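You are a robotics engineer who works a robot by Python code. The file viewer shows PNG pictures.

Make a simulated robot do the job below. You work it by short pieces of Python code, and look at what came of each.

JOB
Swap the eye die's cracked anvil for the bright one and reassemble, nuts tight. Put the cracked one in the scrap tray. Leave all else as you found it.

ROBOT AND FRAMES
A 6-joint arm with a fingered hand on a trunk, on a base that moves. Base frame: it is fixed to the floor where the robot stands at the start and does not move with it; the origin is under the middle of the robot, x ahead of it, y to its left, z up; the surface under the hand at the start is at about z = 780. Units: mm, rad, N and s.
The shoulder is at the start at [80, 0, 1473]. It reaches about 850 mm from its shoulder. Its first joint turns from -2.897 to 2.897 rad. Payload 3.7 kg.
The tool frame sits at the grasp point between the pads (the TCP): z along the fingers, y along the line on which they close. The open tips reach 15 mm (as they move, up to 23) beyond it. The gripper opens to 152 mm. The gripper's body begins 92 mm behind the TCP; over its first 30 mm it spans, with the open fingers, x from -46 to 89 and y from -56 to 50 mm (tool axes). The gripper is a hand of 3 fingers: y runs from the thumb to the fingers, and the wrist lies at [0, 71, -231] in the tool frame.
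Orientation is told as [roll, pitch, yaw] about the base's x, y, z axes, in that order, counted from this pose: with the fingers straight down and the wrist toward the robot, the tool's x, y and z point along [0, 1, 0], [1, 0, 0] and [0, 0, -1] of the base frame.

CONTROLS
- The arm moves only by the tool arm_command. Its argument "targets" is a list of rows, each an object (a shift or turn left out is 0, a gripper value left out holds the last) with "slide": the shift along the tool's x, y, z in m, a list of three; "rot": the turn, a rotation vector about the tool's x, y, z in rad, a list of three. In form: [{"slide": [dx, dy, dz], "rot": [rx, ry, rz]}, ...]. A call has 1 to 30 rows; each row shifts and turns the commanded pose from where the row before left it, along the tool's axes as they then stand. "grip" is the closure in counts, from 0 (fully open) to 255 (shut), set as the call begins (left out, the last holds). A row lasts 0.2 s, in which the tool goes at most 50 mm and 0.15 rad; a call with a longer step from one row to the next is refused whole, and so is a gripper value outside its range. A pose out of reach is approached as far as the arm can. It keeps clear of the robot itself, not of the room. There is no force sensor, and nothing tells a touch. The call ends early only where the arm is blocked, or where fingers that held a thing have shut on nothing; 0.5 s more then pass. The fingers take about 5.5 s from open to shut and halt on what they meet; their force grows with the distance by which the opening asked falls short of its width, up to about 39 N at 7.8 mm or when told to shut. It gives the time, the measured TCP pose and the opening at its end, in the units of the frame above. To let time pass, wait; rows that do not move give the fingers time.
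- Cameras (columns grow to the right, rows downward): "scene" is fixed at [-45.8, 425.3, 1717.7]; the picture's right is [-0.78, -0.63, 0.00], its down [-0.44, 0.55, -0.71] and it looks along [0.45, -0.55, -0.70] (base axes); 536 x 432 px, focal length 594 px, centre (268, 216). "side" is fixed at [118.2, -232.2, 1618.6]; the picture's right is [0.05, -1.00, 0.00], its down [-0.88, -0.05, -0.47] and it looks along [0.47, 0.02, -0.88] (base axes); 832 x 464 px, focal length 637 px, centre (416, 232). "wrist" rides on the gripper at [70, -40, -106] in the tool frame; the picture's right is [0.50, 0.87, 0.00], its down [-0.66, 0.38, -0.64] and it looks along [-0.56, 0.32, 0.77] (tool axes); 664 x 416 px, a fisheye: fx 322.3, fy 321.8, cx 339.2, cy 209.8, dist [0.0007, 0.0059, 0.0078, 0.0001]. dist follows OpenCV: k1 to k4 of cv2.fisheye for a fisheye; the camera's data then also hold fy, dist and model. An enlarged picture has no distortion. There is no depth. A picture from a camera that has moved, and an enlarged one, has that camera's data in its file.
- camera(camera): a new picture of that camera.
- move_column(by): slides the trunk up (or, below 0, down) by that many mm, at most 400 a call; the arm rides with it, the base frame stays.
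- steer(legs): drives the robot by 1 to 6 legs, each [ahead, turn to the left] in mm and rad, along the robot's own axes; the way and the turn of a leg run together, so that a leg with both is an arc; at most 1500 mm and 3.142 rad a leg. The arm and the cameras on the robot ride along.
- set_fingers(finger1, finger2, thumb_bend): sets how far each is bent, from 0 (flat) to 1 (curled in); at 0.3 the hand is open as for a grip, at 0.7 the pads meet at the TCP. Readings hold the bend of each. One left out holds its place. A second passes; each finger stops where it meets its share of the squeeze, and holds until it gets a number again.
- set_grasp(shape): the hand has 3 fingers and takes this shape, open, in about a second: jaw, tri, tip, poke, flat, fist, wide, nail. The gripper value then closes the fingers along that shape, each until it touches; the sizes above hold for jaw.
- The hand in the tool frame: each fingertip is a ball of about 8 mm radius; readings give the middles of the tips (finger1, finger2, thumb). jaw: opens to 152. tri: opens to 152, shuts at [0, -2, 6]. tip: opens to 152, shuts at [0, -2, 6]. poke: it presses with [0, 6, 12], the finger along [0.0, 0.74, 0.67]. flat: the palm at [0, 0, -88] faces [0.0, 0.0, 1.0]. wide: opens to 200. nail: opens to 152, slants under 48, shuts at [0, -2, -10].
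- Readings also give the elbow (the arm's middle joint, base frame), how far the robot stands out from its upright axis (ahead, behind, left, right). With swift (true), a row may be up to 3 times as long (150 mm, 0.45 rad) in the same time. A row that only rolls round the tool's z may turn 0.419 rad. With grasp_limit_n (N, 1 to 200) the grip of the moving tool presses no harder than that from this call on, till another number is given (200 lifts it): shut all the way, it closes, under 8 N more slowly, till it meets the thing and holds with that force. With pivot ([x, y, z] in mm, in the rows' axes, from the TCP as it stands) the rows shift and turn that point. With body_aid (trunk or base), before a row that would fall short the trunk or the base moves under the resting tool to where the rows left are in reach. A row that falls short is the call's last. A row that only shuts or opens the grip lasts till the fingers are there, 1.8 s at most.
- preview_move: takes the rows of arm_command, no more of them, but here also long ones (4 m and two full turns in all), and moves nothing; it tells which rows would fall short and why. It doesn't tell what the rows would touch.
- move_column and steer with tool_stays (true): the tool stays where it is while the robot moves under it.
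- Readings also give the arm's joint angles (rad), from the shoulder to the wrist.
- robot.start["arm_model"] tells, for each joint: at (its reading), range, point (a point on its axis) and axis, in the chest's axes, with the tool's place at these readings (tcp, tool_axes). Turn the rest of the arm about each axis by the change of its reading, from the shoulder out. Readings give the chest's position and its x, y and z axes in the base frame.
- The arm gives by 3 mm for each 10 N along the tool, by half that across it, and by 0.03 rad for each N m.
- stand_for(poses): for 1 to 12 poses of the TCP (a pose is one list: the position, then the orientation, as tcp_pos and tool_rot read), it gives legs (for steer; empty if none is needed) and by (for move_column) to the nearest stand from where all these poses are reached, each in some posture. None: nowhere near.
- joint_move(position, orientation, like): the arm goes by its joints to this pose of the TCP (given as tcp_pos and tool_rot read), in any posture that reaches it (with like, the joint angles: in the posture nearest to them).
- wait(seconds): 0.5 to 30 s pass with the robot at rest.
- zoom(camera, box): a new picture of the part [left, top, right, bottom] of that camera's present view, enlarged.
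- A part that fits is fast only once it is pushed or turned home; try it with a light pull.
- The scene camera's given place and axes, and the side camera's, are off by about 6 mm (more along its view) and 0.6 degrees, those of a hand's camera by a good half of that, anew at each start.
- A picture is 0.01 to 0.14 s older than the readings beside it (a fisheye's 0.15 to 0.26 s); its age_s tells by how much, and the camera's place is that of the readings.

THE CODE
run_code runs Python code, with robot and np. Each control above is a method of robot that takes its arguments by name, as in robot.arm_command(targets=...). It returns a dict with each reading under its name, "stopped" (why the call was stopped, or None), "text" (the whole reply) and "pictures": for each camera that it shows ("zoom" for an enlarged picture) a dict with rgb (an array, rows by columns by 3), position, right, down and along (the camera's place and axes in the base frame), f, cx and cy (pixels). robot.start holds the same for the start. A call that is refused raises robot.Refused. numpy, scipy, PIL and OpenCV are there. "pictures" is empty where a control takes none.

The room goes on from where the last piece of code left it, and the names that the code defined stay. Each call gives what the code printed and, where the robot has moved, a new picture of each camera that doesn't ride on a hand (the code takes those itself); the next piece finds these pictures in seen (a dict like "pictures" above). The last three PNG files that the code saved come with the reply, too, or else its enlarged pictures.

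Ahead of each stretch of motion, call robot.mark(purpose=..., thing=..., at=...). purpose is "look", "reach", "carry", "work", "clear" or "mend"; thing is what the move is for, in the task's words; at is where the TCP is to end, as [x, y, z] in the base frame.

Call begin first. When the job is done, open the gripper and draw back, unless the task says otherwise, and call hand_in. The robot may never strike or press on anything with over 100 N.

Request:
begin()

```text
The code runs in /workdir/runs/start0.
clock: 0.0
tcp_pos: [286.0, -325.9, 908.1]
tool_rot: [0.001, -0.001, -0.001]
grip_width: 151.8
shape: jaw
bend: [0.3, 0.3, 0.3]
fingertips: [[72.9, 41.8, 5.7], [-73.1, 41.8, 5.0], [0.0, -83.5, 5.9]]
joint angles: [0.866, 0.4, 0.0, 1.183, -0.571, -2.011, -1.0]
elbow: [187.7, -126.3, 1171.4]
trunk travel left (down, up): [-833.0, 7.0]
robot x, y, heading: [3.4, 0.9, 0.001]
stands out: [418.0, 268.0, 304.0, 411.0]
chest position: [0.2, 0.2, 1471.7]
chest axes: [[1.0, 0.0, 0.0], [0.0, 1.0, 0.0001], [0.0, -0.0001, 1.0]]
at 0 s; pictures: scene, side
```

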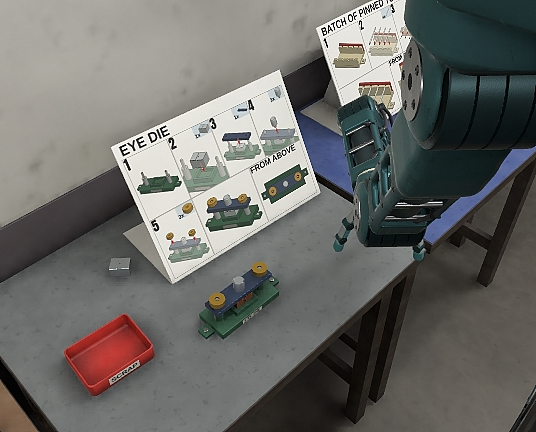

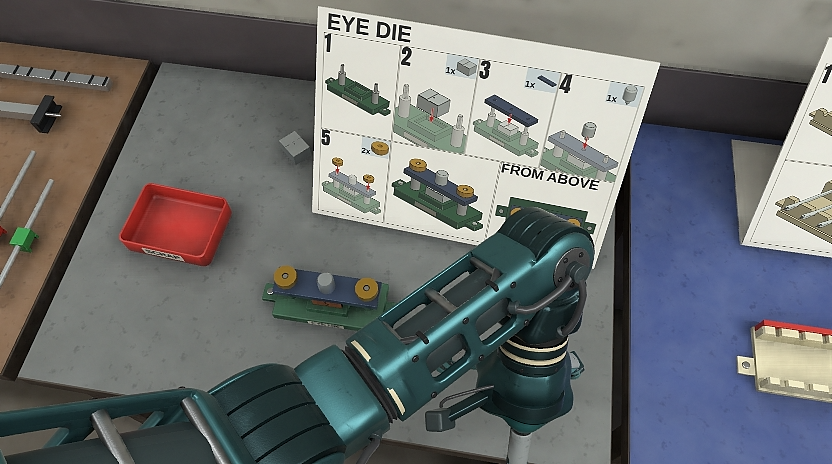

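```python
from PIL import Image
import json
def save(p,name):
    Image.fromarray(np.asarray(p['rgb']).astype(np.uint8)).save(name)
print(robot.start.keys())
print(robot.start['arm_model'])
z1=robot.zoom(camera='side',box=[310,0,490,140]); save(z1['pictures']['zoom'],'a.png')
z2=robot.zoom(camera='side',box=[470,40,660,190]); save(z2['pictures']['zoom'],'b.png')
z3=robot.zoom(camera='side',box=[310,115,500,245]); save(z3['pictures']['zoom'],'c.png')
print(z1['text'])
print({k:v for k,v in z1['pictures']['zoom'].items() if k!='rgb'})
```

```text
dict_keys(['stopped', 'text', 'clock', 'tcp_pos', 'tool_rot', 'grip_width', 'shape', 'bend', 'fingertips', 'joint angles', 'elbow', 'trunk travel left (down, up)', 'robot x, y, heading', 'stands out', 'chest position', 'chest axes', 'pictures', 'arm_model'])
{'at': [0.86586, 0.39916, 0.0, 1.18316, -0.5716, -2.0101, -0.9999], 'range': [[-2.86234, 2.86234], [-1.15192, 2.16421], [0.0, 0.0], [0.03491, 2.56563], [-2.86234, 2.86234], [-2.00713, 0.95993], [-3.00197, 3.00197]], 'point': [[80.0, 0.2, 98.3], [80.0, 0.2, 0.1], [105.8, -30.2, -94.3], [186.9, -125.5, -300.8], [241.4, -189.6, -334.9], [356.7, -325.1, -332.8], [311.7, -325.1, -386.4]], 'axis': [[0.0, -0.0001, -1.0], [-0.7617, -0.648, 0.0001], [0.0, 0.0, 0.0], [-0.7617, -0.648, 0.0001], [0.6479, -0.7616, 0.0116], [-0.6446, -0.5402, 0.5409], [-0.6427, -0.0001, -0.7661]], 'slides': [False, False, False, False, False, False, False], 'tcp': [286.0, -325.2, -563.4], 'tool_axes': [[0.0, 1.0, -0.0002], [1.0, 0.0, 0.0001], [0.0001, -0.0002, -1.0]]}
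3.31 times; it has an f, cx and cy of its own
{'position': array([ 118.2, -232.2, 1618.6]), 'right': array([ 0.0514, -0.9987,  0.    ]), 'down': array([-0.8794, -0.0453, -0.474 ]), 'along': array([ 0.4733,  0.0244, -0.8805]), 'f': 2112.6, 'cx': 469.0, 'cy': 768.9, 'age_s': 0.068}
at 0 s; pictures: a.png, b.png, c.png
```

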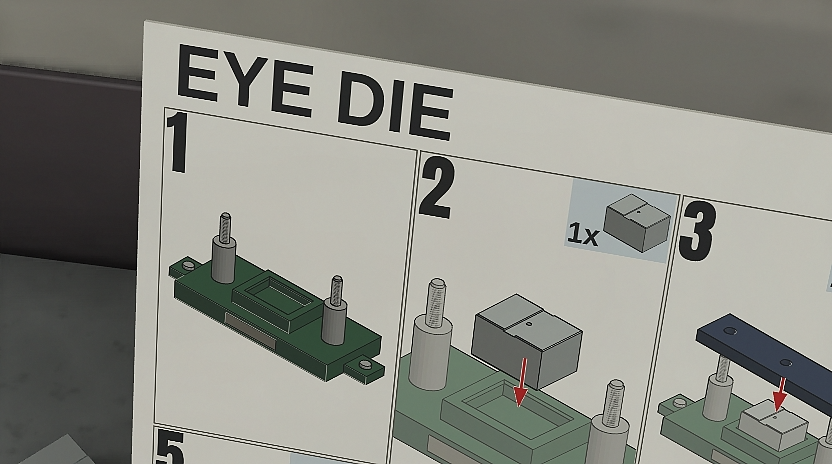

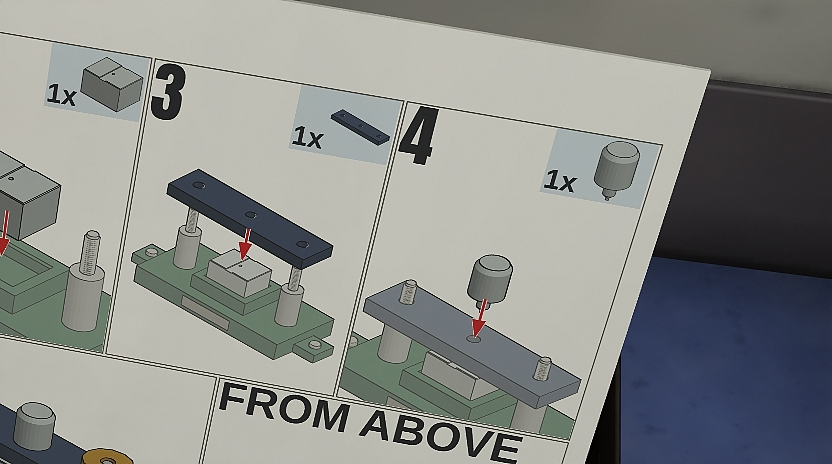

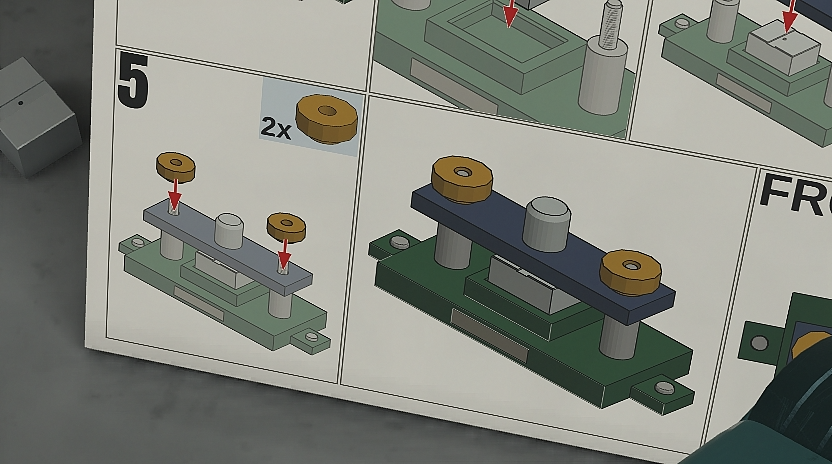

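```python
Z={}
def zoom(cam,box,name):
    z=robot.zoom(camera=cam,box=box); p=z['pictures']['zoom']; save(p,name+'.png'); Z[name]=p
    print(name,z['text'],p['f'],p['cx'],p['cy'],p['rgb'].shape); return p
zoom('side',[255,255,400,335],'sd')
zoom('scene',[190,255,290,345],'cd')
zoom('side',[230,105,368,182],'sa')
```

```text
sd 5.74 times; it has an f, cx and cy of its own 3657.4 923.8 -129.5 (464, 832, 3)
cd 4.80 times; it has an f, cx and cy of its own 2848.6 402.4 -187.2 (432, 536, 3)
sa 6.03 times; it has an f, cx and cy of its own 3841.0 1121.0 765.3 (464, 832, 3)
at 0 s; pictures: sd.png, cd.png, sa.png
```

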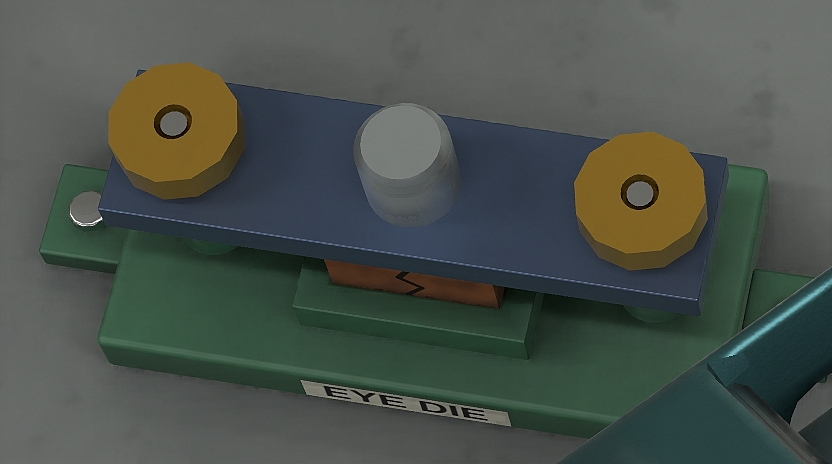

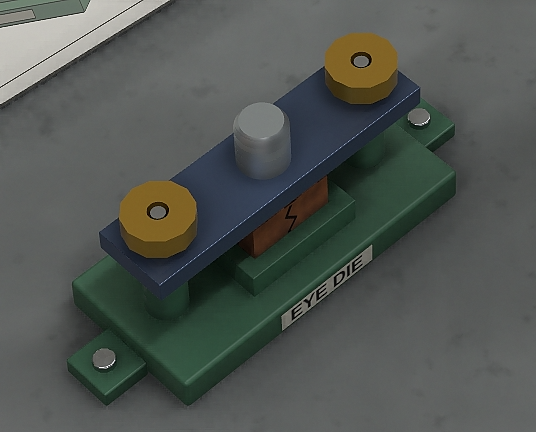

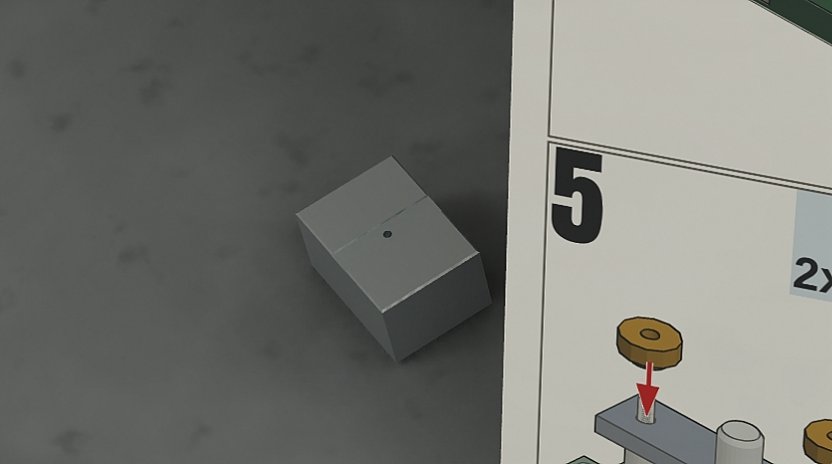

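```python
zoom('scene',[75,228,165,300],'ca')
zoom('scene',[230,135,325,215],'cc')
w=robot.camera(camera='wrist'); save(w['pictures']['wrist'],'w.png'); print({k:v for k,v in w['pictures']['wrist'].items() if k!='rgb'})
```

```text
ca 5.96 times; it has an f, cx and cy of its own 3534.4 1149.4 -69.9 (432, 536, 3)
cc 5.40 times; it has an f, cx and cy of its own 3204.7 216.7 437.4 (432, 536, 3)
{'position': array([ 246.2, -254.6, 1014.3]), 'right': array([0.8657, 0.5005, 0.0018]), 'down': array([ 0.3818, -0.6628,  0.6442]), 'along': array([ 0.3237, -0.557 , -0.7649]), 'f': 322.3, 'cx': 339.2, 'cy': 209.8, 'fy': 321.8, 'dist': array([0.0007, 0.0059, 0.0078, 0.0001]), 'model': 'fisheye', 'age_s': 0.18}
at 0 s; pictures: ca.png, cc.png, w.png
```

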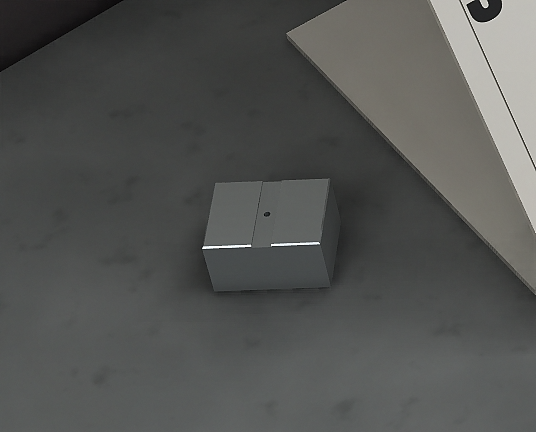

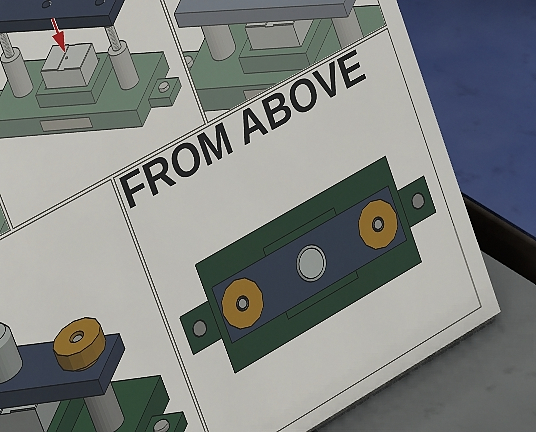

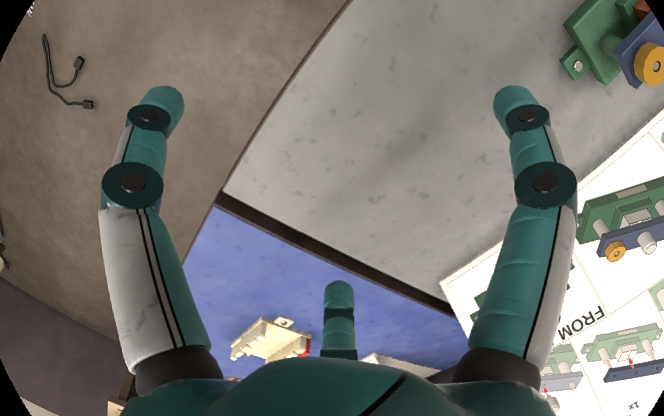

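```python
import cv2
from scipy.spatial.transform import Rotation as Rot
from scipy.optimize import least_squares
np.set_printoptions(precision=2,suppress=True,linewidth=160)
def ray(p,u,v):
    if p.get('model')=='fisheye':
        K=np.array([[p['f'],0,p['cx']],[0,p['fy'],p['cy']],[0,0,1.]])
        x,y=cv2.fisheye.undistortPoints(np.array([[[u,v]]],float),K,np.array(p['dist'],float))[0,0]
    else:
        x=(u-p['cx'])/p['f']; y=(v-p['cy'])/p.get('fy',p['f'])
    d=np.array(p['right'])*x+np.array(p['down'])*y+np.array(p['along'])
    return np.array(p['position'],float),d/np.linalg.norm(d)
def tri(*obs):
    A=np.zeros((3,3));b=np.zeros(3);R=[]
    for p,u,v in obs:
        o,d=ray(p,u,v);M=np.eye(3)-np.outer(d,d);A+=M;b+=M@o;R.append((o,M))
    X=np.linalg.solve(A,b)
    return X,np.array([np.linalg.norm(M@(X-o)) for o,M in R])
def onz(p,u,v,z):
    o,d=ray(p,u,v);return o+d*(z-o[2])/d[2]
sd,cd,sa,ca=Z['sd'],Z['cd'],Z['sa'],Z['ca']
pts={'nutL':((173,122),(158,211)),'nutR':((640,191),(361,61)),'punch':((400,141),(261,121)),
'plFL':((99,209),(160,287)),'plFR':((699,299),(420,88)),'plBL':((138,70),(100,233)),
'baseFL':((99,343),(187,387)),'screwL':((87,207),(104,357)),'sockFL':((293,305),(253,281)),'sockFR':((526,340),(355,203)),
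'tabFL':((39,251),(106,395)),'tabBL':((65,165),(68,361))}
for k,(a,b) in pts.items():
    print(k,*tri((sd,*a),(cd,*b)))
pa={'hole':((387,234),(267,214)),'A':((296,214),(203,247)),'B':((391,156),(215,183)),'C':((480,252),(331,178)),'D':((383,313),(320,243)),'Db':((398,363),(329,287))}
for k,(a,b) in pa.items():
    print(k,*tri((sa,*a),(ca,*b)))
S0=robot.start['pictures']
for c in S0: print({k:v for k,v in S0[c].items() if k!='rgb'})
zoom('wrist',[540,0,664,110],'w0')
zoom('side',[105,170,255,275],'st')
zoom('scene',[55,305,165,400],'ct')
```

```text
nutL [458.67 -38.51 831.19] [5.95 5.95]
nutR [ 448.44 -149.27  826.91] [6.11 6.11]
punch [453.55 -93.57 837.67] [6.11 6.11]
plFL [442.39 -20.38 815.11] [5.98 5.98]
plFR [ 428.92 -163.81  810.5 ] [5.86 5.86]
plBL [478.15 -24.35 815.91] [6.39 6.39]
baseFL [425.77 -13.96 769.84] [5.85 5.85]
screwL [462.16  -4.73 767.74] [6.07 6.07]
sockFL [433.53 -62.63 781.26] [6.06 6.06]
sockFR [ 428.26 -119.95  778.52] [6.25 6.25]
tabFL [451.09   6.29 764.32] [6.09 6.09]
tabBL [474.67   3.73 763.52] [6.45 6.45]
hole [709.65  -6.41 780.21] [8.57 8.57]
A [713.85  18.3  781.9 ] [8.44 8.44]
B [734.41  -4.12 781.14] [8.75 8.75]
C [705.17 -31.86 779.98] [8.64 8.64]
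D [684.58  -8.95 780.4 ] [8.19 8.19]
Db [685.59  -8.68 755.78] [8.11 8.11]
{'position': array([ -45.8,  425.3, 1717.7]), 'right': array([-0.78, -0.63,  0.  ]), 'down': array([-0.44,  0.55, -0.71]), 'along': array([ 0.45, -0.55, -0.7 ]), 'f': 593.5, 'cx': 268.0, 'cy': 216.0, 'age_s': 0.045}
{'position': array([ 246.2, -254.6, 1014.3]), 'right': array([0.87, 0.5 , 0.  ]), 'down': array([ 0.38, -0.66,  0.64]), 'along': array([ 0.32, -0.56, -0.76]), 'f': 322.3, 'cx': 339.2, 'cy': 209.8, 'fy': 321.8, 'dist': array([0.  , 0.01, 0.01, 0.  ]), 'model': 'fisheye', 'age_s': 0.18}
{'position': array([ 118.2, -232.2, 1618.6]), 'right': array([ 0.05, -1.  ,  0.  ]), 'down': array([-0.88, -0.05, -0.47]), 'along': array([ 0.47,  0.02, -0.88]), 'f': 637.4, 'cx': 416.0, 'cy': 232.0, 'age_s': 0.068}
w0 1.16 times; it has an f, cx and cy of its own 374.3 -139.0 802.7 (664, 664, 3)
st 4.42 times; it has an f, cx and cy of its own 2816.8 1458.9 274.0 (464, 832, 3)
ct 4.55 times; it has an f, cx and cy of its own 2698.7 986.5 -404.7 (432, 536, 3)
at 0 s; pictures: w0.png, st.png, ct.png
```

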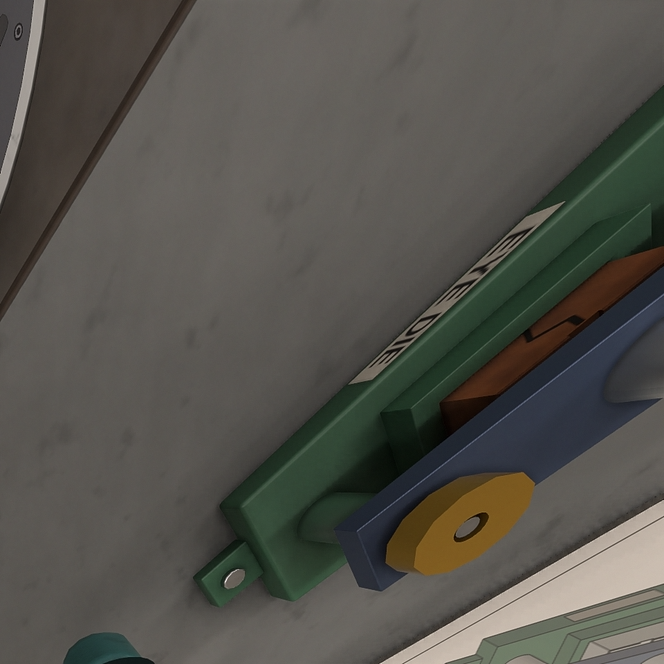

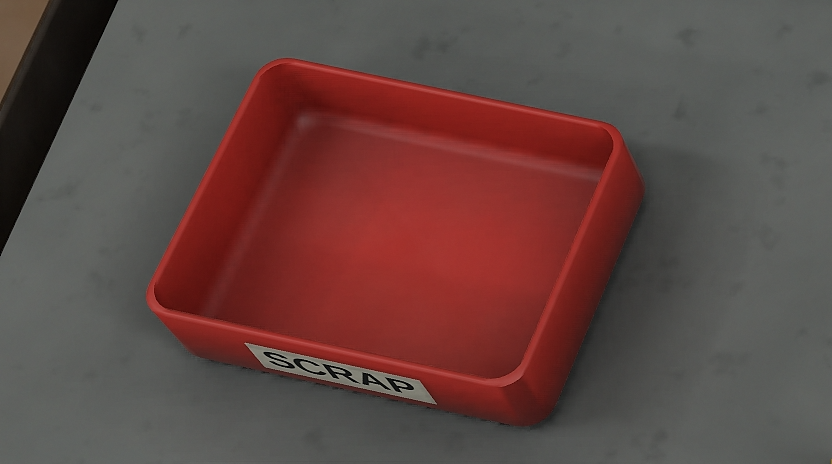

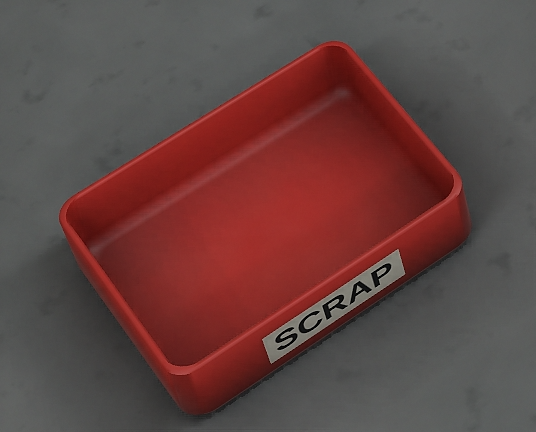

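```python
AM=robot.start['arm_model']
q0=np.array(AM['at']);RNG=np.array(AM['range']);PT=np.array(AM['point']);AX=np.array(AM['axis'])
TC=np.array(AM['tcp']);TA=np.array(AM['tool_axes']).T
R0=np.array([[0,1,0],[1,0,0],[0,0,-1.]]).T
def rotm(rpy): return Rot.from_euler('xyz',rpy).as_matrix()@R0
def rod(a,t):
    a=a/np.linalg.norm(a);K=np.array([[0,-a[2],a[1]],[a[2],0,-a[0]],[-a[1],a[0],0]]);return np.eye(3)+np.sin(t)*K+(1-np.cos(t))*K@K
JI=[0,1,3,4,5,6]
def fk(q,chest=np.array([0.2,0.2,1471.7]),hd=0.0,full=False):
    R=rod(np.array([0,0,1.]),hd);t=np.array(chest,float);ps=[];ax=[]
    for i in JI:
        ps.append(R@PT[i]+t);ax.append(R@AX[i])
        Ri=rod(AX[i],q[i]-q0[i]);t=t+R@(PT[i]-Ri@PT[i]);R=R@Ri
    if full: return R@TC+t,R@TA,np.array(ps),np.array(ax)
    return R@TC+t,R@TA
def ik(p,R,q,chest=np.array([0.2,0.2,1471.7]),hd=0.0,it=40):
    q=np.array(q,float)
    for _ in range(it):
        pp,RR,ps,ax=fk(q,chest,hd,True)
        e=np.r_[(p-pp)/300,Rot.from_matrix(R@RR.T).as_rotvec()]
        if np.linalg.norm(e)<1e-4: return q,True
        J=np.vstack([np.cross(ax,pp-ps).T/300,ax.T])
        dq=J.T@np.linalg.solve(J@J.T+1e-4*np.eye(6),e)
        q[JI]+=dq*min(1,0.4/np.abs(dq).max())
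    return q,False
def inlim(q,m=0.0): return all(RNG[i,0]+m<=q[i]<=RNG[i,1]-m for i in JI)
def allik(p,R,chest,hd=0.0,n=30):
    rs=np.random.RandomState(0);S=[]
    for k in range(n):
        q,ok=ik(p,R,rs.uniform(RNG[:,0],RNG[:,1]),chest,hd)
        q=(q+np.pi)%(2*np.pi)-np.pi
        if ok and inlim(q) and not any(np.abs(q-s).max()<0.02 for s in S): S.append(q)
    return S
for cz in [1471.7,1400,1300,1200]:
  for name,p in (('R',[440,-150,845]),('L',[450,-42,845])):
    ch=np.array([0,0,cz]);p=np.array(p,float)
    print(cz,name)
    q,ok=ik(p,rotm([0,0,0]),q0,ch);qs=q.copy()
    out={}
    for sg in (1,-1):
        q=qs.copy()
        for y in np.arange(0,4.01,0.1)*sg:
            q,ok=ik(p,rotm([0,0,y]),q,ch);out[round(y,1)]=(q.copy(),ok and inlim(q))
    print(''.join('#' if out[k][1] else ('|' if k==0 else '.') for k in sorted(out)))
    if cz>1450 or cz==1300:
        for k in sorted(out)[::5]: print('   ',k,out[k])
```

```text
1471.7 R
......#############################...#############################..............
    -4.0 (array([ 0.3 ,  0.11,  0.  ,  1.37, -0.45, -0.91,  3.88]), False)
    -3.5 (array([ 0.4 ,  0.08,  0.  ,  1.4 ,  0.04, -0.78,  3.08]), False)
    -3.0 (array([ 0.5 ,  0.12,  0.  ,  1.35,  0.5 , -0.94,  2.31]), True)
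    -2.5 (array([ 0.57,  0.21,  0.  ,  1.23,  0.69, -1.24,  1.77]), True)
    -2.0 (array([ 0.58,  0.33,  0.  ,  1.05,  0.69, -1.52,  1.34]), True)
    -1.5 (array([ 0.54,  0.47,  0.  ,  0.82,  0.56, -1.71,  0.91]), True)
    -1.0 (array([ 0.48,  0.61,  0.  ,  0.55,  0.33, -1.78,  0.48]), True)
    -0.5 (array([ 0.41,  0.75,  0.  ,  0.24,  0.06, -1.69,  0.08]), False)
    0.0 (array([ 0.34,  0.67,  0.  ,  0.44, -0.22, -1.77, -0.3 ]), True)
    0.5 (array([ 0.27,  0.53,  0.  ,  0.71, -0.47, -1.76, -0.73]), True)
    1.0 (array([ 0.22,  0.39,  0.  ,  0.96, -0.65, -1.61, -1.16]), True)
    1.5 (array([ 0.21,  0.26,  0.  ,  1.16, -0.71, -1.36, -1.58]), True)
    2.0 (array([ 0.25,  0.15,  0.  ,  1.31, -0.61, -1.06, -2.06]), True)
    2.5 (array([ 0.34,  0.09,  0.  ,  1.39, -0.26, -0.82, -2.73]), True)
    3.0 (array([ 0.45,  0.09,  0.  ,  1.39,  0.27, -0.82, -3.57]), False)
    3.5 (array([ 0.54,  0.15,  0.  ,  1.31,  0.61, -1.07, -4.23]), False)
    4.0 (array([ 0.58,  0.26,  0.  ,  1.16,  0.71, -1.36, -4.71]), False)
1471.7 L
.........#############################################################...........
    -4.0 (array([-0.04,  0.09,  0.  ,  1.38, -0.6 , -1.08,  4.22]), False)
    -3.5 (array([ 0.06,  0.03,  0.  ,  1.46, -0.26, -0.83,  3.55]), False)
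    -3.0 (array([ 0.17,  0.03,  0.  ,  1.46,  0.27, -0.83,  2.71]), True)
    -2.5 (array([ 0.26,  0.1 ,  0.  ,  1.38,  0.61, -1.08,  2.05]), True)
    -2.0 (array([ 0.3 ,  0.2 ,  0.  ,  1.24,  0.71, -1.39,  1.58]), True)
    -1.5 (array([ 0.29,  0.32,  0.  ,  1.06,  0.65, -1.65,  1.17]), True)
    -1.0 (array([ 0.24,  0.44,  0.  ,  0.86,  0.47, -1.82,  0.75]), True)
    -0.5 (array([ 0.17,  0.53,  0.  ,  0.7 ,  0.22, -1.9 ,  0.32]), True)
    0.0 (array([ 0.1 ,  0.56,  0.  ,  0.65, -0.06, -1.91, -0.09]), True)
    0.5 (array([ 0.02,  0.5 ,  0.  ,  0.77, -0.34, -1.88, -0.52]), True)
    1.0 (array([-0.04,  0.39,  0.  ,  0.95, -0.56, -1.76, -0.95]), True)
    1.5 (array([-0.08,  0.26,  0.  ,  1.15, -0.69, -1.54, -1.36]), True)
    2.0 (array([-0.06,  0.15,  0.  ,  1.31, -0.68, -1.25, -1.78]), True)
    2.5 (array([-0.  ,  0.06,  0.  ,  1.42, -0.49, -0.95, -2.32]), True)
    3.0 (array([ 0.11,  0.03,  0.  ,  1.47, -0.03, -0.79, -3.09]), False)
    3.5 (array([ 0.22,  0.05,  0.  ,  1.43,  0.45, -0.92, -3.89]), False)
    4.0 (array([ 0.29,  0.14,  0.  ,  1.33,  0.67, -1.22, -4.45]), False)
1400 R
......####################..............|......####################..............
1400 L
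.........###################............|..........###################...........
1300 R
......##############....................|............##############..............
    -4.0 (array([ 0.3 ,  0.15,  0.  ,  1.97, -0.35, -1.51,  3.61]), False)
    -3.5 (array([ 0.4 ,  0.13,  0.  ,  2.  ,  0.03, -1.43,  3.1 ]), False)
    -3.0 (array([ 0.5 ,  0.16,  0.  ,  1.96,  0.4 , -1.53,  2.6 ]), True)
    -2.5 (array([ 0.57,  0.24,  0.  ,  1.85,  0.66, -1.75,  2.17]), True)
    -2.0 (array([ 0.58,  0.33,  0.  ,  1.71,  0.78, -2.01,  1.78]), False)
    -1.5 (array([ 0.54,  0.42,  0.  ,  1.56,  0.76, -2.27,  1.37]), False)
    -1.0 (array([ 0.48,  0.49,  0.  ,  1.44,  0.55, -2.49,  0.86]), False)
    -0.5 (array([ 0.41,  0.53,  0.  ,  1.38,  0.11, -2.6 ,  0.16]), False)
    0.0 (array([ 0.34,  0.51,  0.  ,  1.4 , -0.39, -2.55, -0.59]), False)
    0.5 (array([ 0.27,  0.46,  0.  ,  1.5 , -0.7 , -2.37, -1.18]), False)
    1.0 (array([ 0.22,  0.37,  0.  ,  1.64, -0.79, -2.13, -1.62]), False)
    1.5 (array([ 0.21,  0.28,  0.  ,  1.79, -0.73, -1.86, -2.01]), True)
    2.0 (array([ 0.25,  0.19,  0.  ,  1.92, -0.52, -1.62, -2.41]), True)
    2.5 (array([ 0.34,  0.14,  0.  ,  1.99, -0.19, -1.46, -2.89]), True)
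    3.0 (array([ 0.45,  0.14,  0.  ,  1.99,  0.2 , -1.46, -3.4 ]), False)
    3.5 (array([ 0.54,  0.19,  0.  ,  1.92,  0.53, -1.62, -3.88]), False)
    4.0 (array([ 0.58,  0.28,  0.  ,  1.79,  0.73, -1.86, -4.28]), False)
1300 L
.........##############.................|...............#############............
    -4.0 (array([-0.03,  0.14,  0.  ,  1.98, -0.53, -1.63,  3.87]), False)
    -3.5 (array([ 0.06,  0.09,  0.  ,  2.05, -0.19, -1.47,  3.4 ]), False)
    -3.0 (array([ 0.17,  0.09,  0.  ,  2.05,  0.2 , -1.47,  2.88]), True)
    -2.5 (array([ 0.26,  0.14,  0.  ,  1.98,  0.53, -1.64,  2.41]), True)
    -2.0 (array([ 0.3 ,  0.23,  0.  ,  1.86,  0.74, -1.89,  2.01]), True)
    -1.5 (array([ 0.29,  0.33,  0.  ,  1.72,  0.8 , -2.15,  1.63]), False)
    -1.0 (array([ 0.24,  0.41,  0.  ,  1.58,  0.72, -2.4 ,  1.2 ]), False)
    -0.5 (array([ 0.17,  0.46,  0.  ,  1.5 ,  0.4 , -2.59,  0.6 ]), False)
    0.0 (array([ 0.1 ,  0.47,  0.  ,  1.47, -0.13, -2.64, -0.18]), False)
    0.5 (array([ 0.02,  0.44,  0.  ,  1.53, -0.58, -2.52, -0.9 ]), False)
    1.0 (array([-0.04,  0.37,  0.  ,  1.64, -0.78, -2.3 , -1.41]), False)
    1.5 (array([-0.08,  0.28,  0.  ,  1.78, -0.79, -2.03, -1.8 ]), False)
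    2.0 (array([-0.06,  0.19,  0.  ,  1.92, -0.66, -1.77, -2.18]), True)
    2.5 (array([-0.  ,  0.11,  0.  ,  2.02, -0.4 , -1.55, -2.61]), True)
    3.0 (array([ 0.11,  0.08,  0.  ,  2.06, -0.02, -1.45, -3.11]), False)
    3.5 (array([ 0.22,  0.11,  0.  ,  2.03,  0.36, -1.53, -3.62]), False)
    4.0 (array([ 0.29,  0.18,  0.  ,  1.93,  0.64, -1.74, -4.05]), False)
1200 R
.......########.........................|.................########...............
1200 L
..........#######.......................|.....................#######............
at 0 s; pictures: none, as the robot has not moved
```

```python
Z['w']=w['pictures']['wrist']
zoom('scene',[320,200,440,280],'cf')
zoom('side',[470,330,620,464],'sf')
zoom('wrist',[100,40,580,340],'wf')
print(w['text'])
```

```text
cf 4.47 times; it has an f, cx and cy of its own 2650.8 -232.3 108.8 (432, 536, 3)
sf 3.46 times; it has an f, cx and cy of its own 2207.2 -30.7 -339.3 (464, 832, 3)
wf 0.99 times; it has an f, cx and cy of its own 319.9 330.1 364.0 (664, 664, 3)
taken
at 0 s; pictures: cf.png, sf.png, wf.png
```

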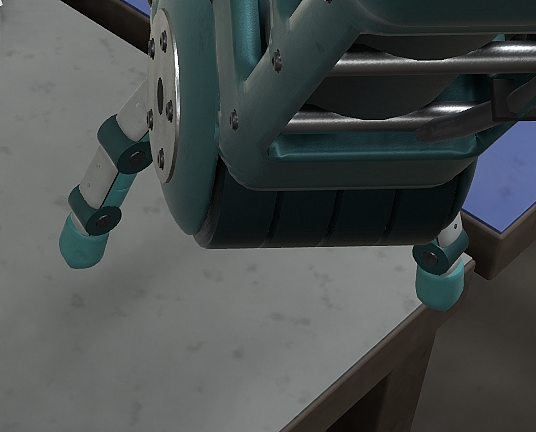

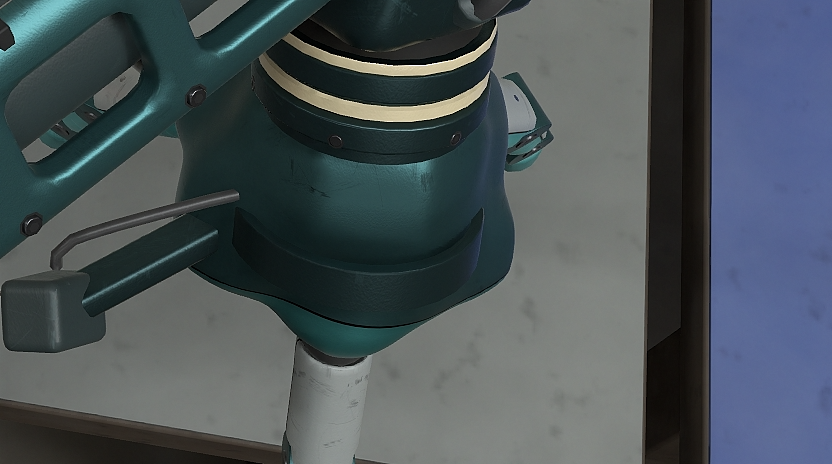

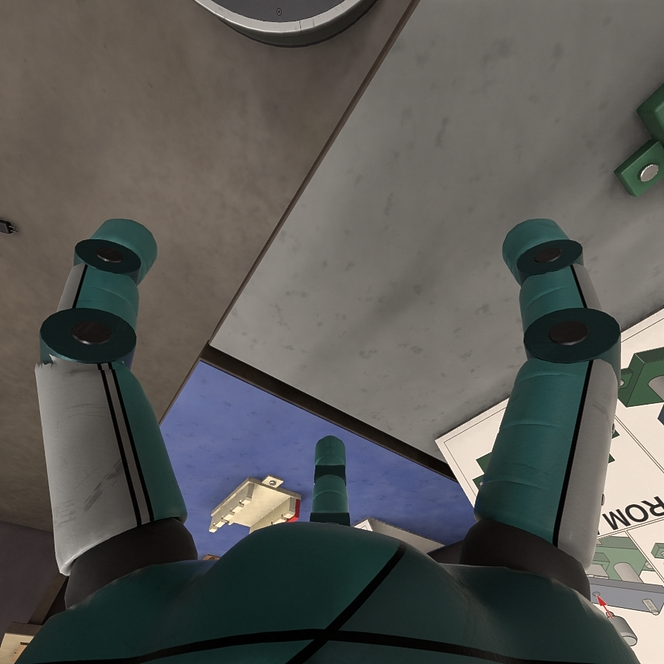

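```python
Z['scene0']=S0['scene'];Z['side0']=S0['side']
CAMOF={'sd':'side','sa':'side','st':'side','sf':'side','side0':'side','cd':'scene','ca':'scene','cc':'scene','ct':'scene','cf':'scene','scene0':'scene','w':'wrist','w0':'wrist','wf':'wrist'}
COR={c:np.zeros(6) for c in ('scene','side','wrist')}
def campose(name,cor=None):
    p=Z[name];c=(cor or COR)[CAMOF[name]]
    R=np.array([p['right'],p['down'],p['along']],float).T
    U,_,Vt=np.linalg.svd(R);R=U@Vt
    return np.array(p['position'],float)+R@c[:3],R@Rot.from_rotvec(c[3:]).as_matrix()
def projc(p,Xc):
    x=Xc[:,0]/Xc[:,2];y=Xc[:,1]/Xc[:,2]
    if p.get('model')=='fisheye':
        r=np.hypot(Xc[:,0],Xc[:,1])+1e-12;th=np.arctan2(r,Xc[:,2]);k=p['dist']
        td=th*(1+k[0]*th**2+k[1]*th**4+k[2]*th**6+k[3]*th**8);x=Xc[:,0]/r*td;y=Xc[:,1]/r*td
    return np.c_[p['f']*x+p['cx'],p.get('fy',p['f'])*y+p['cy']]
def proj(name,X,cor=None):
    o,R=campose(name,cor);return projc(Z[name],(np.atleast_2d(X)-o)@R)
def cpic(name):
    o,R=campose(name);p=dict(Z[name]);p.update(position=o,right=R[:,0],down=R[:,1],along=R[:,2]);return p
def TRI(*obs): return tri(*[(cpic(n),u,v) for n,u,v in obs])
def ONZ(n,u,v,z): return onz(cpic(n),u,v,z)
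OBS=[]
for k,(a,b) in pts.items(): OBS+=[(k,'sd',*a),(k,'cd',*b)]
for k,(a,b) in pa.items(): OBS+=[('an'+k,'sa',*a),('an'+k,'ca',*b)]
OBS+=[('nutR','w0',471,527),('plFR','w0',358,533),('plBR','w0',381,590),('plBR','sd',728,158),('sockFR','w0',411,409),('screwR','w0',235,579),('screwR','cd',419,116),('baseFR','w0',238,501),('baseFR','cd',456,175),('baseBR','w0',291,600),('baseBR','sd',768,171)]
st=robot.start
def tips(r): return np.array(r['tcp_pos'])+np.array(r['fingertips'])@rotm(r['tool_rot']).T
T=tips(st)
for n in ('cf','wf','sf','w'): print(n,proj(n,T))
FIX=[(T[0],'cf',82,247,3),(T[2],'cf',439,288,3),(T[0],'wf',534,248,3),(T[2],'wf',126,247,3),(T[1],'wf',330,450,2)]
def BA():
    names=sorted({o[0] for o in OBS});X0=[TRI(*[o[1:4] for o in OBS if o[0]==n])[0] for n in names];ix={n:i for i,n in enumerate(names)}
    def un(x): return {'scene':x[:6],'side':x[6:12],'wrist':x[12:18]},x[18:].reshape(-1,3)
    def f(x):
        cor,X=un(x);r=[]
        for c,s in (('scene',1),('side',1),('wrist',.55)): r+=list(cor[c]/(s*np.array([3.5,3.5,6,.007,.007,.007])))
        P={n:campose(n,cor) for n in {o[1] for o in OBS}|{o[1] for o in FIX}}
        for k,n,u,v in OBS: r+=list((projc(Z[n],((X[ix[k]]-P[n][0])@P[n][1])[None])[0]-[u,v])/1.5)
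        for Xk,n,u,v,s in FIX: r+=list((projc(Z[n],((Xk-P[n][0])@P[n][1])[None])[0]-[u,v])/s)
        for g in LEVEL:
            for a in g[1:]: r.append((X[ix[a],2]-X[ix[g[0]],2])/0.2)
        return np.array(r)
    s=least_squares(f,np.r_[COR['scene'],COR['side'],COR['wrist'],np.ravel(X0)],x_scale='jac')
    cor,X=un(s.x);COR.update({k:v.copy() for k,v in cor.items()})
    sg=np.sqrt(np.diag(np.linalg.inv(s.jac.T@s.jac)))[18:].reshape(-1,3)
    print('cost',s.cost,len(s.fun)-len(s.x))
    for c in COR: print(c,COR[c][:3],np.degrees(COR[c][3:]))
    for n in names: print(n,X[ix[n]],sg[ix[n]])
    return {n:X[ix[n]] for n in names}
LEVEL=[['nutL','nutR'],['plFL','plFR','plBL','plBR'],['screwL','screwR'],['sockFL','sockFR'],['baseFL','baseFR','baseBR'],['anA','anB','anC','anD']]
P=BA()
for k,a,b in [('cardTL',(318,7),(110,145)),('cardBL',(312,212),(173,284)),('cardTR',(660,63),(279,69))]:
    print(k,TRI(('side0',*a),('scene0',*b)))
tz=P['anDb'][2]
print('cardBR',ONZ('cc',500,314,tz),'foot back left',ONZ('ca',287,36,tz))
for k,a,b in [('trayFL',(152,306),(180,372)),('trayFR',(520,380),(458,188)),('trayBR',(614,130),(334,44)),('trayBL',(275,61),(62,212))]:
    print(k,TRI(('st',*a),('ct',*b)))
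for uv in [(160,62),(20,378),(612,460),(630,130)]: print('table',ONZ('side0',*uv,tz))
```

```text
cf [[ 93.89 206.06]
 [276.35  21.58]
 [443.78 246.34]]
wf [[535.43 243.43]
 [326.91 456.02]
 [118.39 244.02]]
sf [[ 64.93 132.72]
 [509.25 155.11]
 [292.29 551.13]]
w [[517.36 105.34]
 [336.07 299.94]
 [156.5  106.42]]
cost 13.545808351921597 49
scene [ 0.58 -2.85  0.74] [ 0.72  0.16 -0.08]
side [0.51 0.36 5.82] [-0.34  0.09  0.05]
wrist [-1.12  0.05 -3.36] [-0.24  0.01 -0.  ]
anA [702.27   9.83 800.64] [2.9  1.89 2.49]
anB [721.95 -12.12 800.65] [2.99 1.88 2.5 ]
anC [692.65 -39.24 800.64] [2.8  1.74 2.5 ]
anD [672.69 -16.86 800.63] [2.71 1.75 2.49]
anDb [673.55 -16.67 776.67] [2.79 1.75 2.67]
anhole [697.55 -14.37 800.01] [2.9  1.81 2.62]
baseBR [ 471.71 -177.63  790.95] [1.69 1.03 1.95]
baseFL [419.45 -21.75 790.96] [1.52 1.3  1.94]
baseFR [ 402.34 -169.29  790.96] [1.38 0.95 1.94]
nutL [451.7  -45.57 850.6 ] [1.5  1.24 1.61]
nutR [ 440.05 -153.3   850.58] [1.4  0.96 1.6 ]
plBL [470.89 -31.78 835.55] [1.61 1.31 1.69]
plBR [ 455.53 -171.17  835.53] [1.53 0.98 1.69]
plFL [435.62 -27.97 835.53] [1.48 1.28 1.68]
plFR [ 420.79 -167.34  835.55] [1.35 0.92 1.68]
punch [445.88 -99.19 859.06] [1.48 1.08 1.83]
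screwL [455.11 -12.74 788.48] [1.67 1.37 2.02]
screwR [ 436.1  -186.47  788.46] [1.57 0.99 2.02]
sockFL [426.4  -69.18 803.94] [1.45 1.16 1.82]
sockFR [ 420.48 -124.76  803.95] [1.38 1.02 1.81]
tabBL [467.37  -4.51 784.53] [1.75 1.41 2.22]
tabFL [444.3   -2.01 785.26] [1.67 1.39 2.19]
cardTL (array([ 735.71,  -79.93, 1044.52]), array([2.36, 2.36]))
cardBL (array([586.17, -54.04, 783.24]), array([0.5, 0.5]))
cardTR (array([ 663.02, -493.62, 1044.62]), array([1.21, 1.21]))
cardBR [ 517.63 -474.02  776.67] foot back left [777.89 -88.38 776.67]
trayFL (array([513.81, 205.8 , 810.89]), array([0.45, 0.45]))
trayFR (array([495.11,  83.94, 807.37]), array([0.26, 0.26]))
trayBR (array([584.66,  69.81, 811.63]), array([0.68, 0.68]))
trayBL (array([607.33, 189.88, 808.97]), array([0.6, 0.6]))
table [874.4  247.86 776.67]
table [319.12 301.6  776.67]
table [ 254.5  -471.81  776.67]
table [ 769.1  -548.97  776.67]
at 0 s; pictures: none, as the robot has not moved
```

```python
YS=np.round(np.arange(-3.5,3.51,0.1),1)
def feas(p,cz,cx=0,cy=0,m=0.0):
    ch=np.array([cx,cy,cz]);p=np.array(p,float);s=''
    for y in YS:
        qs=np.array([-np.arctan2(p[1]-cy,p[0]-80-cx),0.5,0,1.0,-0.6*np.sin(y),-1.4-0.5*np.cos(y),-0.93*(y-np.arctan2(p[1]-cy,p[0]-80-cx))])
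        q,ok=ik(p,rotm([0,0,y]),qs,ch,it=25)
        s+='#' if ok and inlim(q,m) else ('.' if not ok else ('6' if q[5]<RNG[5,0]+m else '7'))
    return s
print(' '*22+''.join(str(abs(int(y))) if y==int(y) else ' ' for y in YS))
for nm,p in (('R',[440,-153]),('L',[452,-45.6]),('C',[446,-99])):
    for z in (815,857,872,890,920):
        print(f'{nm} {z} 1472'.ljust(21),feas(p+[z],1472))
for cz in (1400,1350,1300,1250,1200,1150,1100):
    print(f'anvil 805 {cz}'.ljust(21),feas([697,-14,805],cz))
for p in ([350,-150],[360,-40],[430,-270],[450,60],[400,-330],[530,-100],[420,120]):
    print(f'{p} 800'.ljust(21),feas(p+[800],1472))
```

```text
3         2         1         0         1         2         3     
R 815 1472            7####################.....................####################777777777
R 857 1472            7#############################################################777777777
R 872 1472            7#############################################################777777777
R 890 1472            7#######################666666666666666#######################777777777
R 920 1472            7####################666666666666666666666####################777777777
L 815 1472            7777#######################..............########################777777
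L 857 1472            7777#############################################################777777
L 872 1472            7777########################666666666666#########################777777
L 890 1472            7777#####################666666666666666666######################777777
L 920 1472            7777###################66666666666666666666666###################777777
C 815 1472            77#######################................#######################7777777
C 857 1472            77#############################################################77777777
C 872 1472            77##########################6666666666#########################77777777
C 890 1472            77######################66666666666666666######################77777777
C 920 1472            77####################6666666666666666666666###################77777777
anvil 805 1400        .......................................................................
anvil 805 1350        .......................................................................
anvil 805 1300        ...7..............................................................7....
anvil 805 1250        77777######................................................#######77777
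anvil 805 1200        77777#########..........................................##########77777
anvil 805 1150        77777###########.......................................##########777777
anvil 805 1100        77777############....................................############777777
[350, -150] 800       #############################################################7777777777
[360, -40] 800        777##############################################################777777
[430, -270] 800       #########........................................###########77777777777
[450, 60] 800         777777#####################....................#####################777
[400, -330] 800       #####.............................................########777777777....
[530, -100] 800       77########..............................................########7777777
[420, 120] 800        77777777########################..............########################7
at 0 s; pictures: none, as the robot has not moved
```

```python
CMD={'p':np.array([286.1,-325.3,908.2]),'R':rotm([0,0,0])}
LAST=robot.start;LOG=[]
def asR(o): return o if np.ndim(o)==2 else (rotm([0,0,o]) if np.ndim(o)==0 else rotm(o))
def yawof(R): return np.arctan2(R[1,1],R[0,1])
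def rpyof(R): return Rot.from_matrix(R@R0.T).as_euler('xyz')
def mkrows(poses):
    p,R=CMD['p'],CMD['R'];rows=[]
    for pn,Rn in poses:
        s=R.T@(pn-p)/1000;r=Rot.from_matrix(R.T@Rn).as_rotvec()
        rows.append({'slide':[float(round(v,7)) for v in s],'rot':[float(round(v,7)) for v in r]});p,R=pn,Rn
    return rows
def path(*legs):
    """legs: (pos, orientation, mm per row[, rad per row])"""
    p,R=CMD['p'],CMD['R'];out=[]
    for l in legs:
        pn=np.array(l[0],float);Rn=R if l[1] is None else asR(l[1]);v=l[2];wv=l[3] if len(l)>3 else 0.14
        rv=Rot.from_matrix(R.T@Rn).as_rotvec()
        n=max(1,int(np.ceil(max(np.linalg.norm(pn-p)/v,np.linalg.norm(rv)/wv)-1e-9)))
        for i in range(1,n+1): out.append((p+(pn-p)*i/n,R@Rot.from_rotvec(rv*i/n).as_matrix()))
        p,R=pn,Rn
    return out
def show(r):
    print('t',r['clock'],'stop',r['stopped'],'tcp',r['tcp_pos'],'rot',r['tool_rot'],'err',np.array(r['tcp_pos'])-CMD['p'],'rerr(mrad)',1000*Rot.from_matrix(rotm(r['tool_rot'])@CMD['R'].T).as_rotvec(),'w',r['grip_width'],'bend',r['bend'],'tips',r['fingertips'],'q',r['joint angles'],'chest',r['chest position'])
def run(poses,**kw):
    global LAST
    for i in range(0,len(poses),30):
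        ps=poses[i:i+30];r=robot.arm_command(targets=mkrows(ps),**kw)
        CMD['p'],CMD['R']=ps[-1][0].copy(),ps[-1][1].copy();LAST=r;LOG.append((CMD['p'].copy(),CMD['R'].copy(),{k:v for k,v in r.items() if k!='pictures'}));show(r)
        if r['stopped']: print(r['text']);raise RuntimeError('stopped')
    return r
def prev(poses):
    if len(poses)>30: poses=[poses[int(i)] for i in np.linspace(0,len(poses)-1,30)]
    print(robot.preview_move(targets=mkrows(poses))['text'])
def chk(poses,cz=None):
    q=np.array(LAST['joint angles']);ch=np.array(LAST['chest position']);s=''
    if cz: ch[2]=cz
    for p,R in poses:
        q,ok=ik(p,R,q,ch);s+='#' if ok and inlim(q) else ('.' if not ok else ('6' if q[5]<RNG[5,0] else '7'))
    print(s,q)
READ={}
def shot(name,cam='wrist',box=None,show_=True):
    r=robot.zoom(camera=cam,box=[int(round(b)) for b in box]) if box is not None else robot.camera(camera=cam)
    p=r['pictures']['zoom' if box is not None else cam];Z[name]=p;CAMOF[name]=cam;READ[name]=(CMD['p'].copy(),CMD['R'].copy(),{k:v for k,v in LAST.items() if k!='pictures'})
    if show_: save(p,name+'.png')
    return p
ps=path(([440,-153.3,908],-1.5,25))
chk(ps);prev(ps)
```

```text
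6666666666# [ 0.55  0.4   0.    1.17  0.6  -1.96  1.07]
would fall short: row 1, 2, 3, 4, 5, 6, 7, 8, 9, 10, 11 (row 1: joint 5 at its end (1 is at the shoulder); short by 20.0 mm and 0.122 rad; another posture of the arm reaches the last pose; with body_aid the robot looks for a place from which the rows are in reach)
fingertips at the last pose, as now bent (base frame): [[516.0, -190.0, 904.0], [370.0, -200.0, 904.0], [434.0, -70.0, 904.0]]
at 0 s; pictures: scene, side
```

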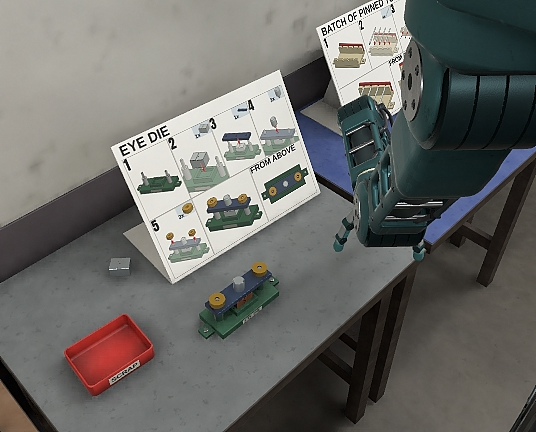

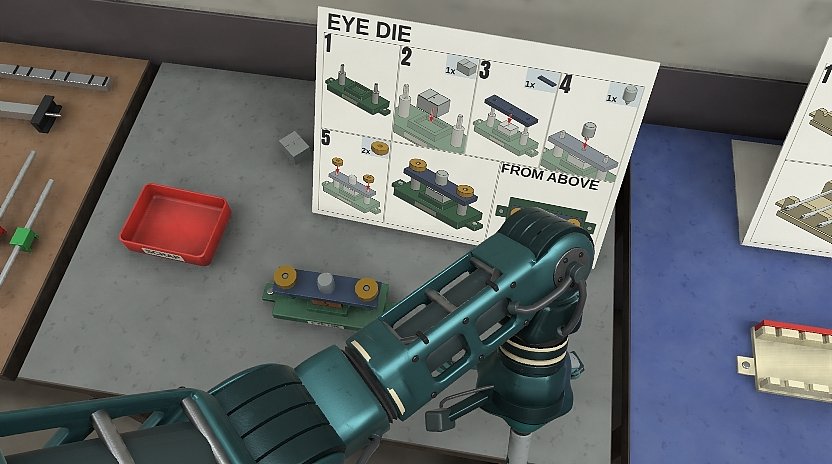

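```python
def qguess(p,y):
    a=np.arctan2(p[1],p[0]-80);return np.array([-a,0.5,0,1.0,-0.6*np.sin(y-a),-1.4-0.5*np.cos(y-a),-0.93*(y-a)])
def zrange(xy,y,cz=1472,m=0.04):
    zs=[]
    for z in range(780,1010,5):
        p=np.array([xy[0],xy[1],z],float);q,ok=ik(p,rotm([0,0,y]),qguess(p,y),np.array([0,0,cz]),it=20)
        if ok and inlim(q,m) and q[3]>0.3: zs.append(z)
    return (zs[0],zs[-1]) if zs else None
def bez(ctrl,n,ease=False):
    from math import comb
    C=np.array(ctrl,float);k=len(C)-1;out=[]
    for t in np.arange(1,n+1)/n:
        if ease: t=t-np.sin(2*np.pi*t)/(2*np.pi)*ease
        v=sum(comb(k,i)*t**i*(1-t)**(k-i)*C[i] for i in range(k+1));out.append((v[:3],rotm([0,0,v[3]])))
    return out
def chk(poses,cz=None):
    q=np.array(LAST['joint angles']);ch=np.array(LAST['chest position']);s='';Q=[]
    if cz: ch[2]=cz
    for p,R in poses:
        q,ok=ik(p,R,q,ch);s+='#' if ok and inlim(q) else ('.' if not ok else ('6' if q[5]<RNG[5,0] else '7'));Q.append(q)
    Q=np.array(Q);rows=mkrows(poses)
    print(s,'end',q,'min q4 %.2f min q6 %.2f max|q7| %.2f'%(Q[:,3].min(),Q[:,5].min(),np.abs(Q[:,6]).max()),'maxstep %.1f mm %.3f rad'%(max(np.linalg.norm(r['slide']) for r in rows)*1000,max(np.linalg.norm(r['rot']) for r in rows)));return Q
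ps=bez([[*CMD['p'],0],[370,-320,862,-0.6],[430,-250,880,-1.2],[440,-153.3,902,-1.8]],13)
Q=chk(ps);print(np.c_[[p for p,_ in ps],Q[:,[3,5]]]);prev(ps)
```

```text
6############ end [ 0.57  0.34  0.    1.25  0.67 -1.81  1.32] min q4 0.42 min q6 -2.02 max|q7| 1.32 maxstep 22.6 mm 0.138 rad
[[ 305.03 -322.95  898.65    1.02   -2.02]
 [ 323.03 -318.4   891.22    0.87   -2.  ]
 [ 340.05 -311.76  885.73    0.72   -1.98]
 [ 356.   -303.14  882.03    0.58   -1.94]
 [ 370.82 -292.63  879.96    0.47   -1.89]
 [ 384.43 -280.35  879.34    0.42   -1.86]
 [ 396.77 -266.39  880.01    0.48   -1.88]
 [ 407.76 -250.87  881.82    0.59   -1.91]
 [ 417.33 -233.87  884.58    0.73   -1.93]
 [ 425.41 -215.51  888.15    0.86   -1.93]
 [ 431.93 -195.9   892.35    0.99   -1.91]
 [ 436.82 -175.12  897.02    1.12   -1.87]
 [ 440.   -153.3   902.      1.25   -1.81]]
every row is in reach
fingertips at the last pose, as now bent (base frame): [[501.0, -211.0, 898.0], [359.0, -178.0, 898.0], [459.0, -72.0, 898.0]]
at 0 s; pictures: scene, side
```

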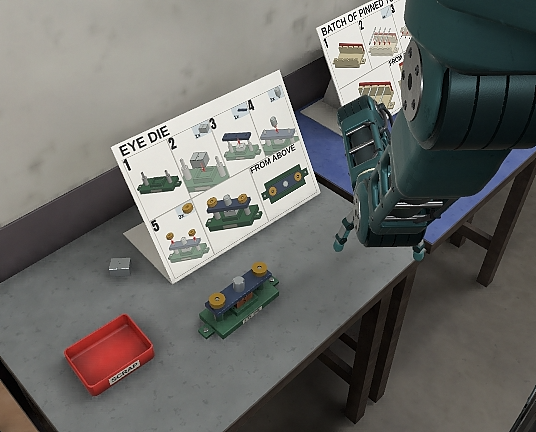

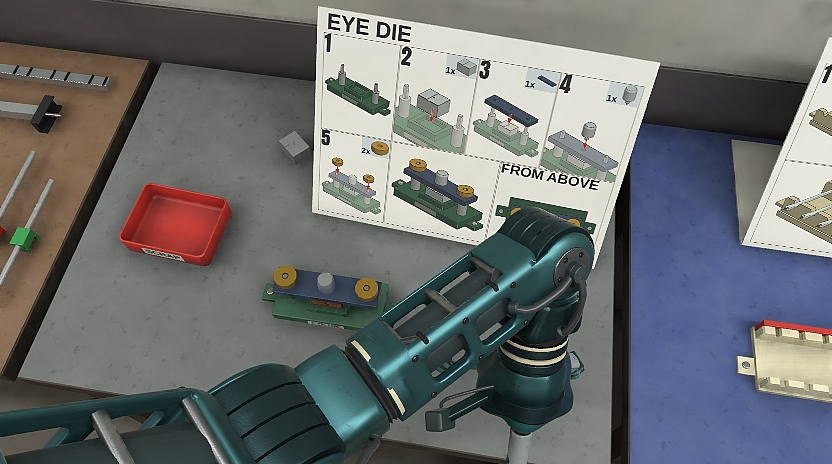

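```python
robot.mark(purpose='reach',thing='right nut',at=[440,-153,858])
r=run(ps,grip=175)
print(r['text'])
p=shot('w1');print(p['position'],CMD['R'].T@(p['position']-CMD['p']))
shot('w1z',box=[230,40,450,260]);print(Z['w1z']['f'],Z['w1z']['cx'],Z['w1z']['cy'],Z['w1z']['along'],p['along'])
```

```text
t 3.2 stop None tcp [440.9, -153.5, 903.0] rot [0.002, 0.0, -1.802] err [ 0.9 -0.2  1. ] rerr(mrad) [-0.46 -1.95 -2.  ] w 48.2 bend [0.58, 0.58, 0.57] tips [[27.0, 16.2, 5.9], [-26.9, 16.5, 5.9], [-0.6, -32.3, 6.3]] q [0.574, 0.339, 0.0, 1.257, 0.674, -1.805, 1.318] chest [0.4, -0.1, 1471.7]
clock: 3.2
tcp_pos: [440.9, -153.5, 903.0]
tool_rot: [0.002, 0.0, -1.802]
grip_width: 48.2
shape: jaw
bend: [0.58, 0.58, 0.57]
fingertips: [[27.0, 16.2, 5.9], [-26.9, 16.5, 5.9], [-0.6, -32.3, 6.3]]
joint angles: [0.574, 0.339, 0.0, 1.257, 0.674, -1.805, 1.318]
elbow: [202.5, -77.4, 1163.7]
joints allow a turn about the tool's z of: [1.571, -0.349]
trunk travel left (down, up): [-833.0, 7.0]
robot x, y, heading: [3.4, 0.9, 0.001]
stands out: [544.0, 268.0, 304.0, 304.0]
chest position: [0.4, -0.1, 1471.7]
chest axes: [[1.0, 0.0, -0.0002], [0.0, 1.0, 0.0004], [0.0002, -0.0004, 1.0]]
[ 517.2 -131.6 1008.3] [  70.25  -38.67 -106.3 ]
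843.5 329.2 519.5 [-0.61 -0.18 -0.77] [-0.61 -0.18 -0.77]
at 3 s; pictures: scene, side, w1.png, w1z.png
```

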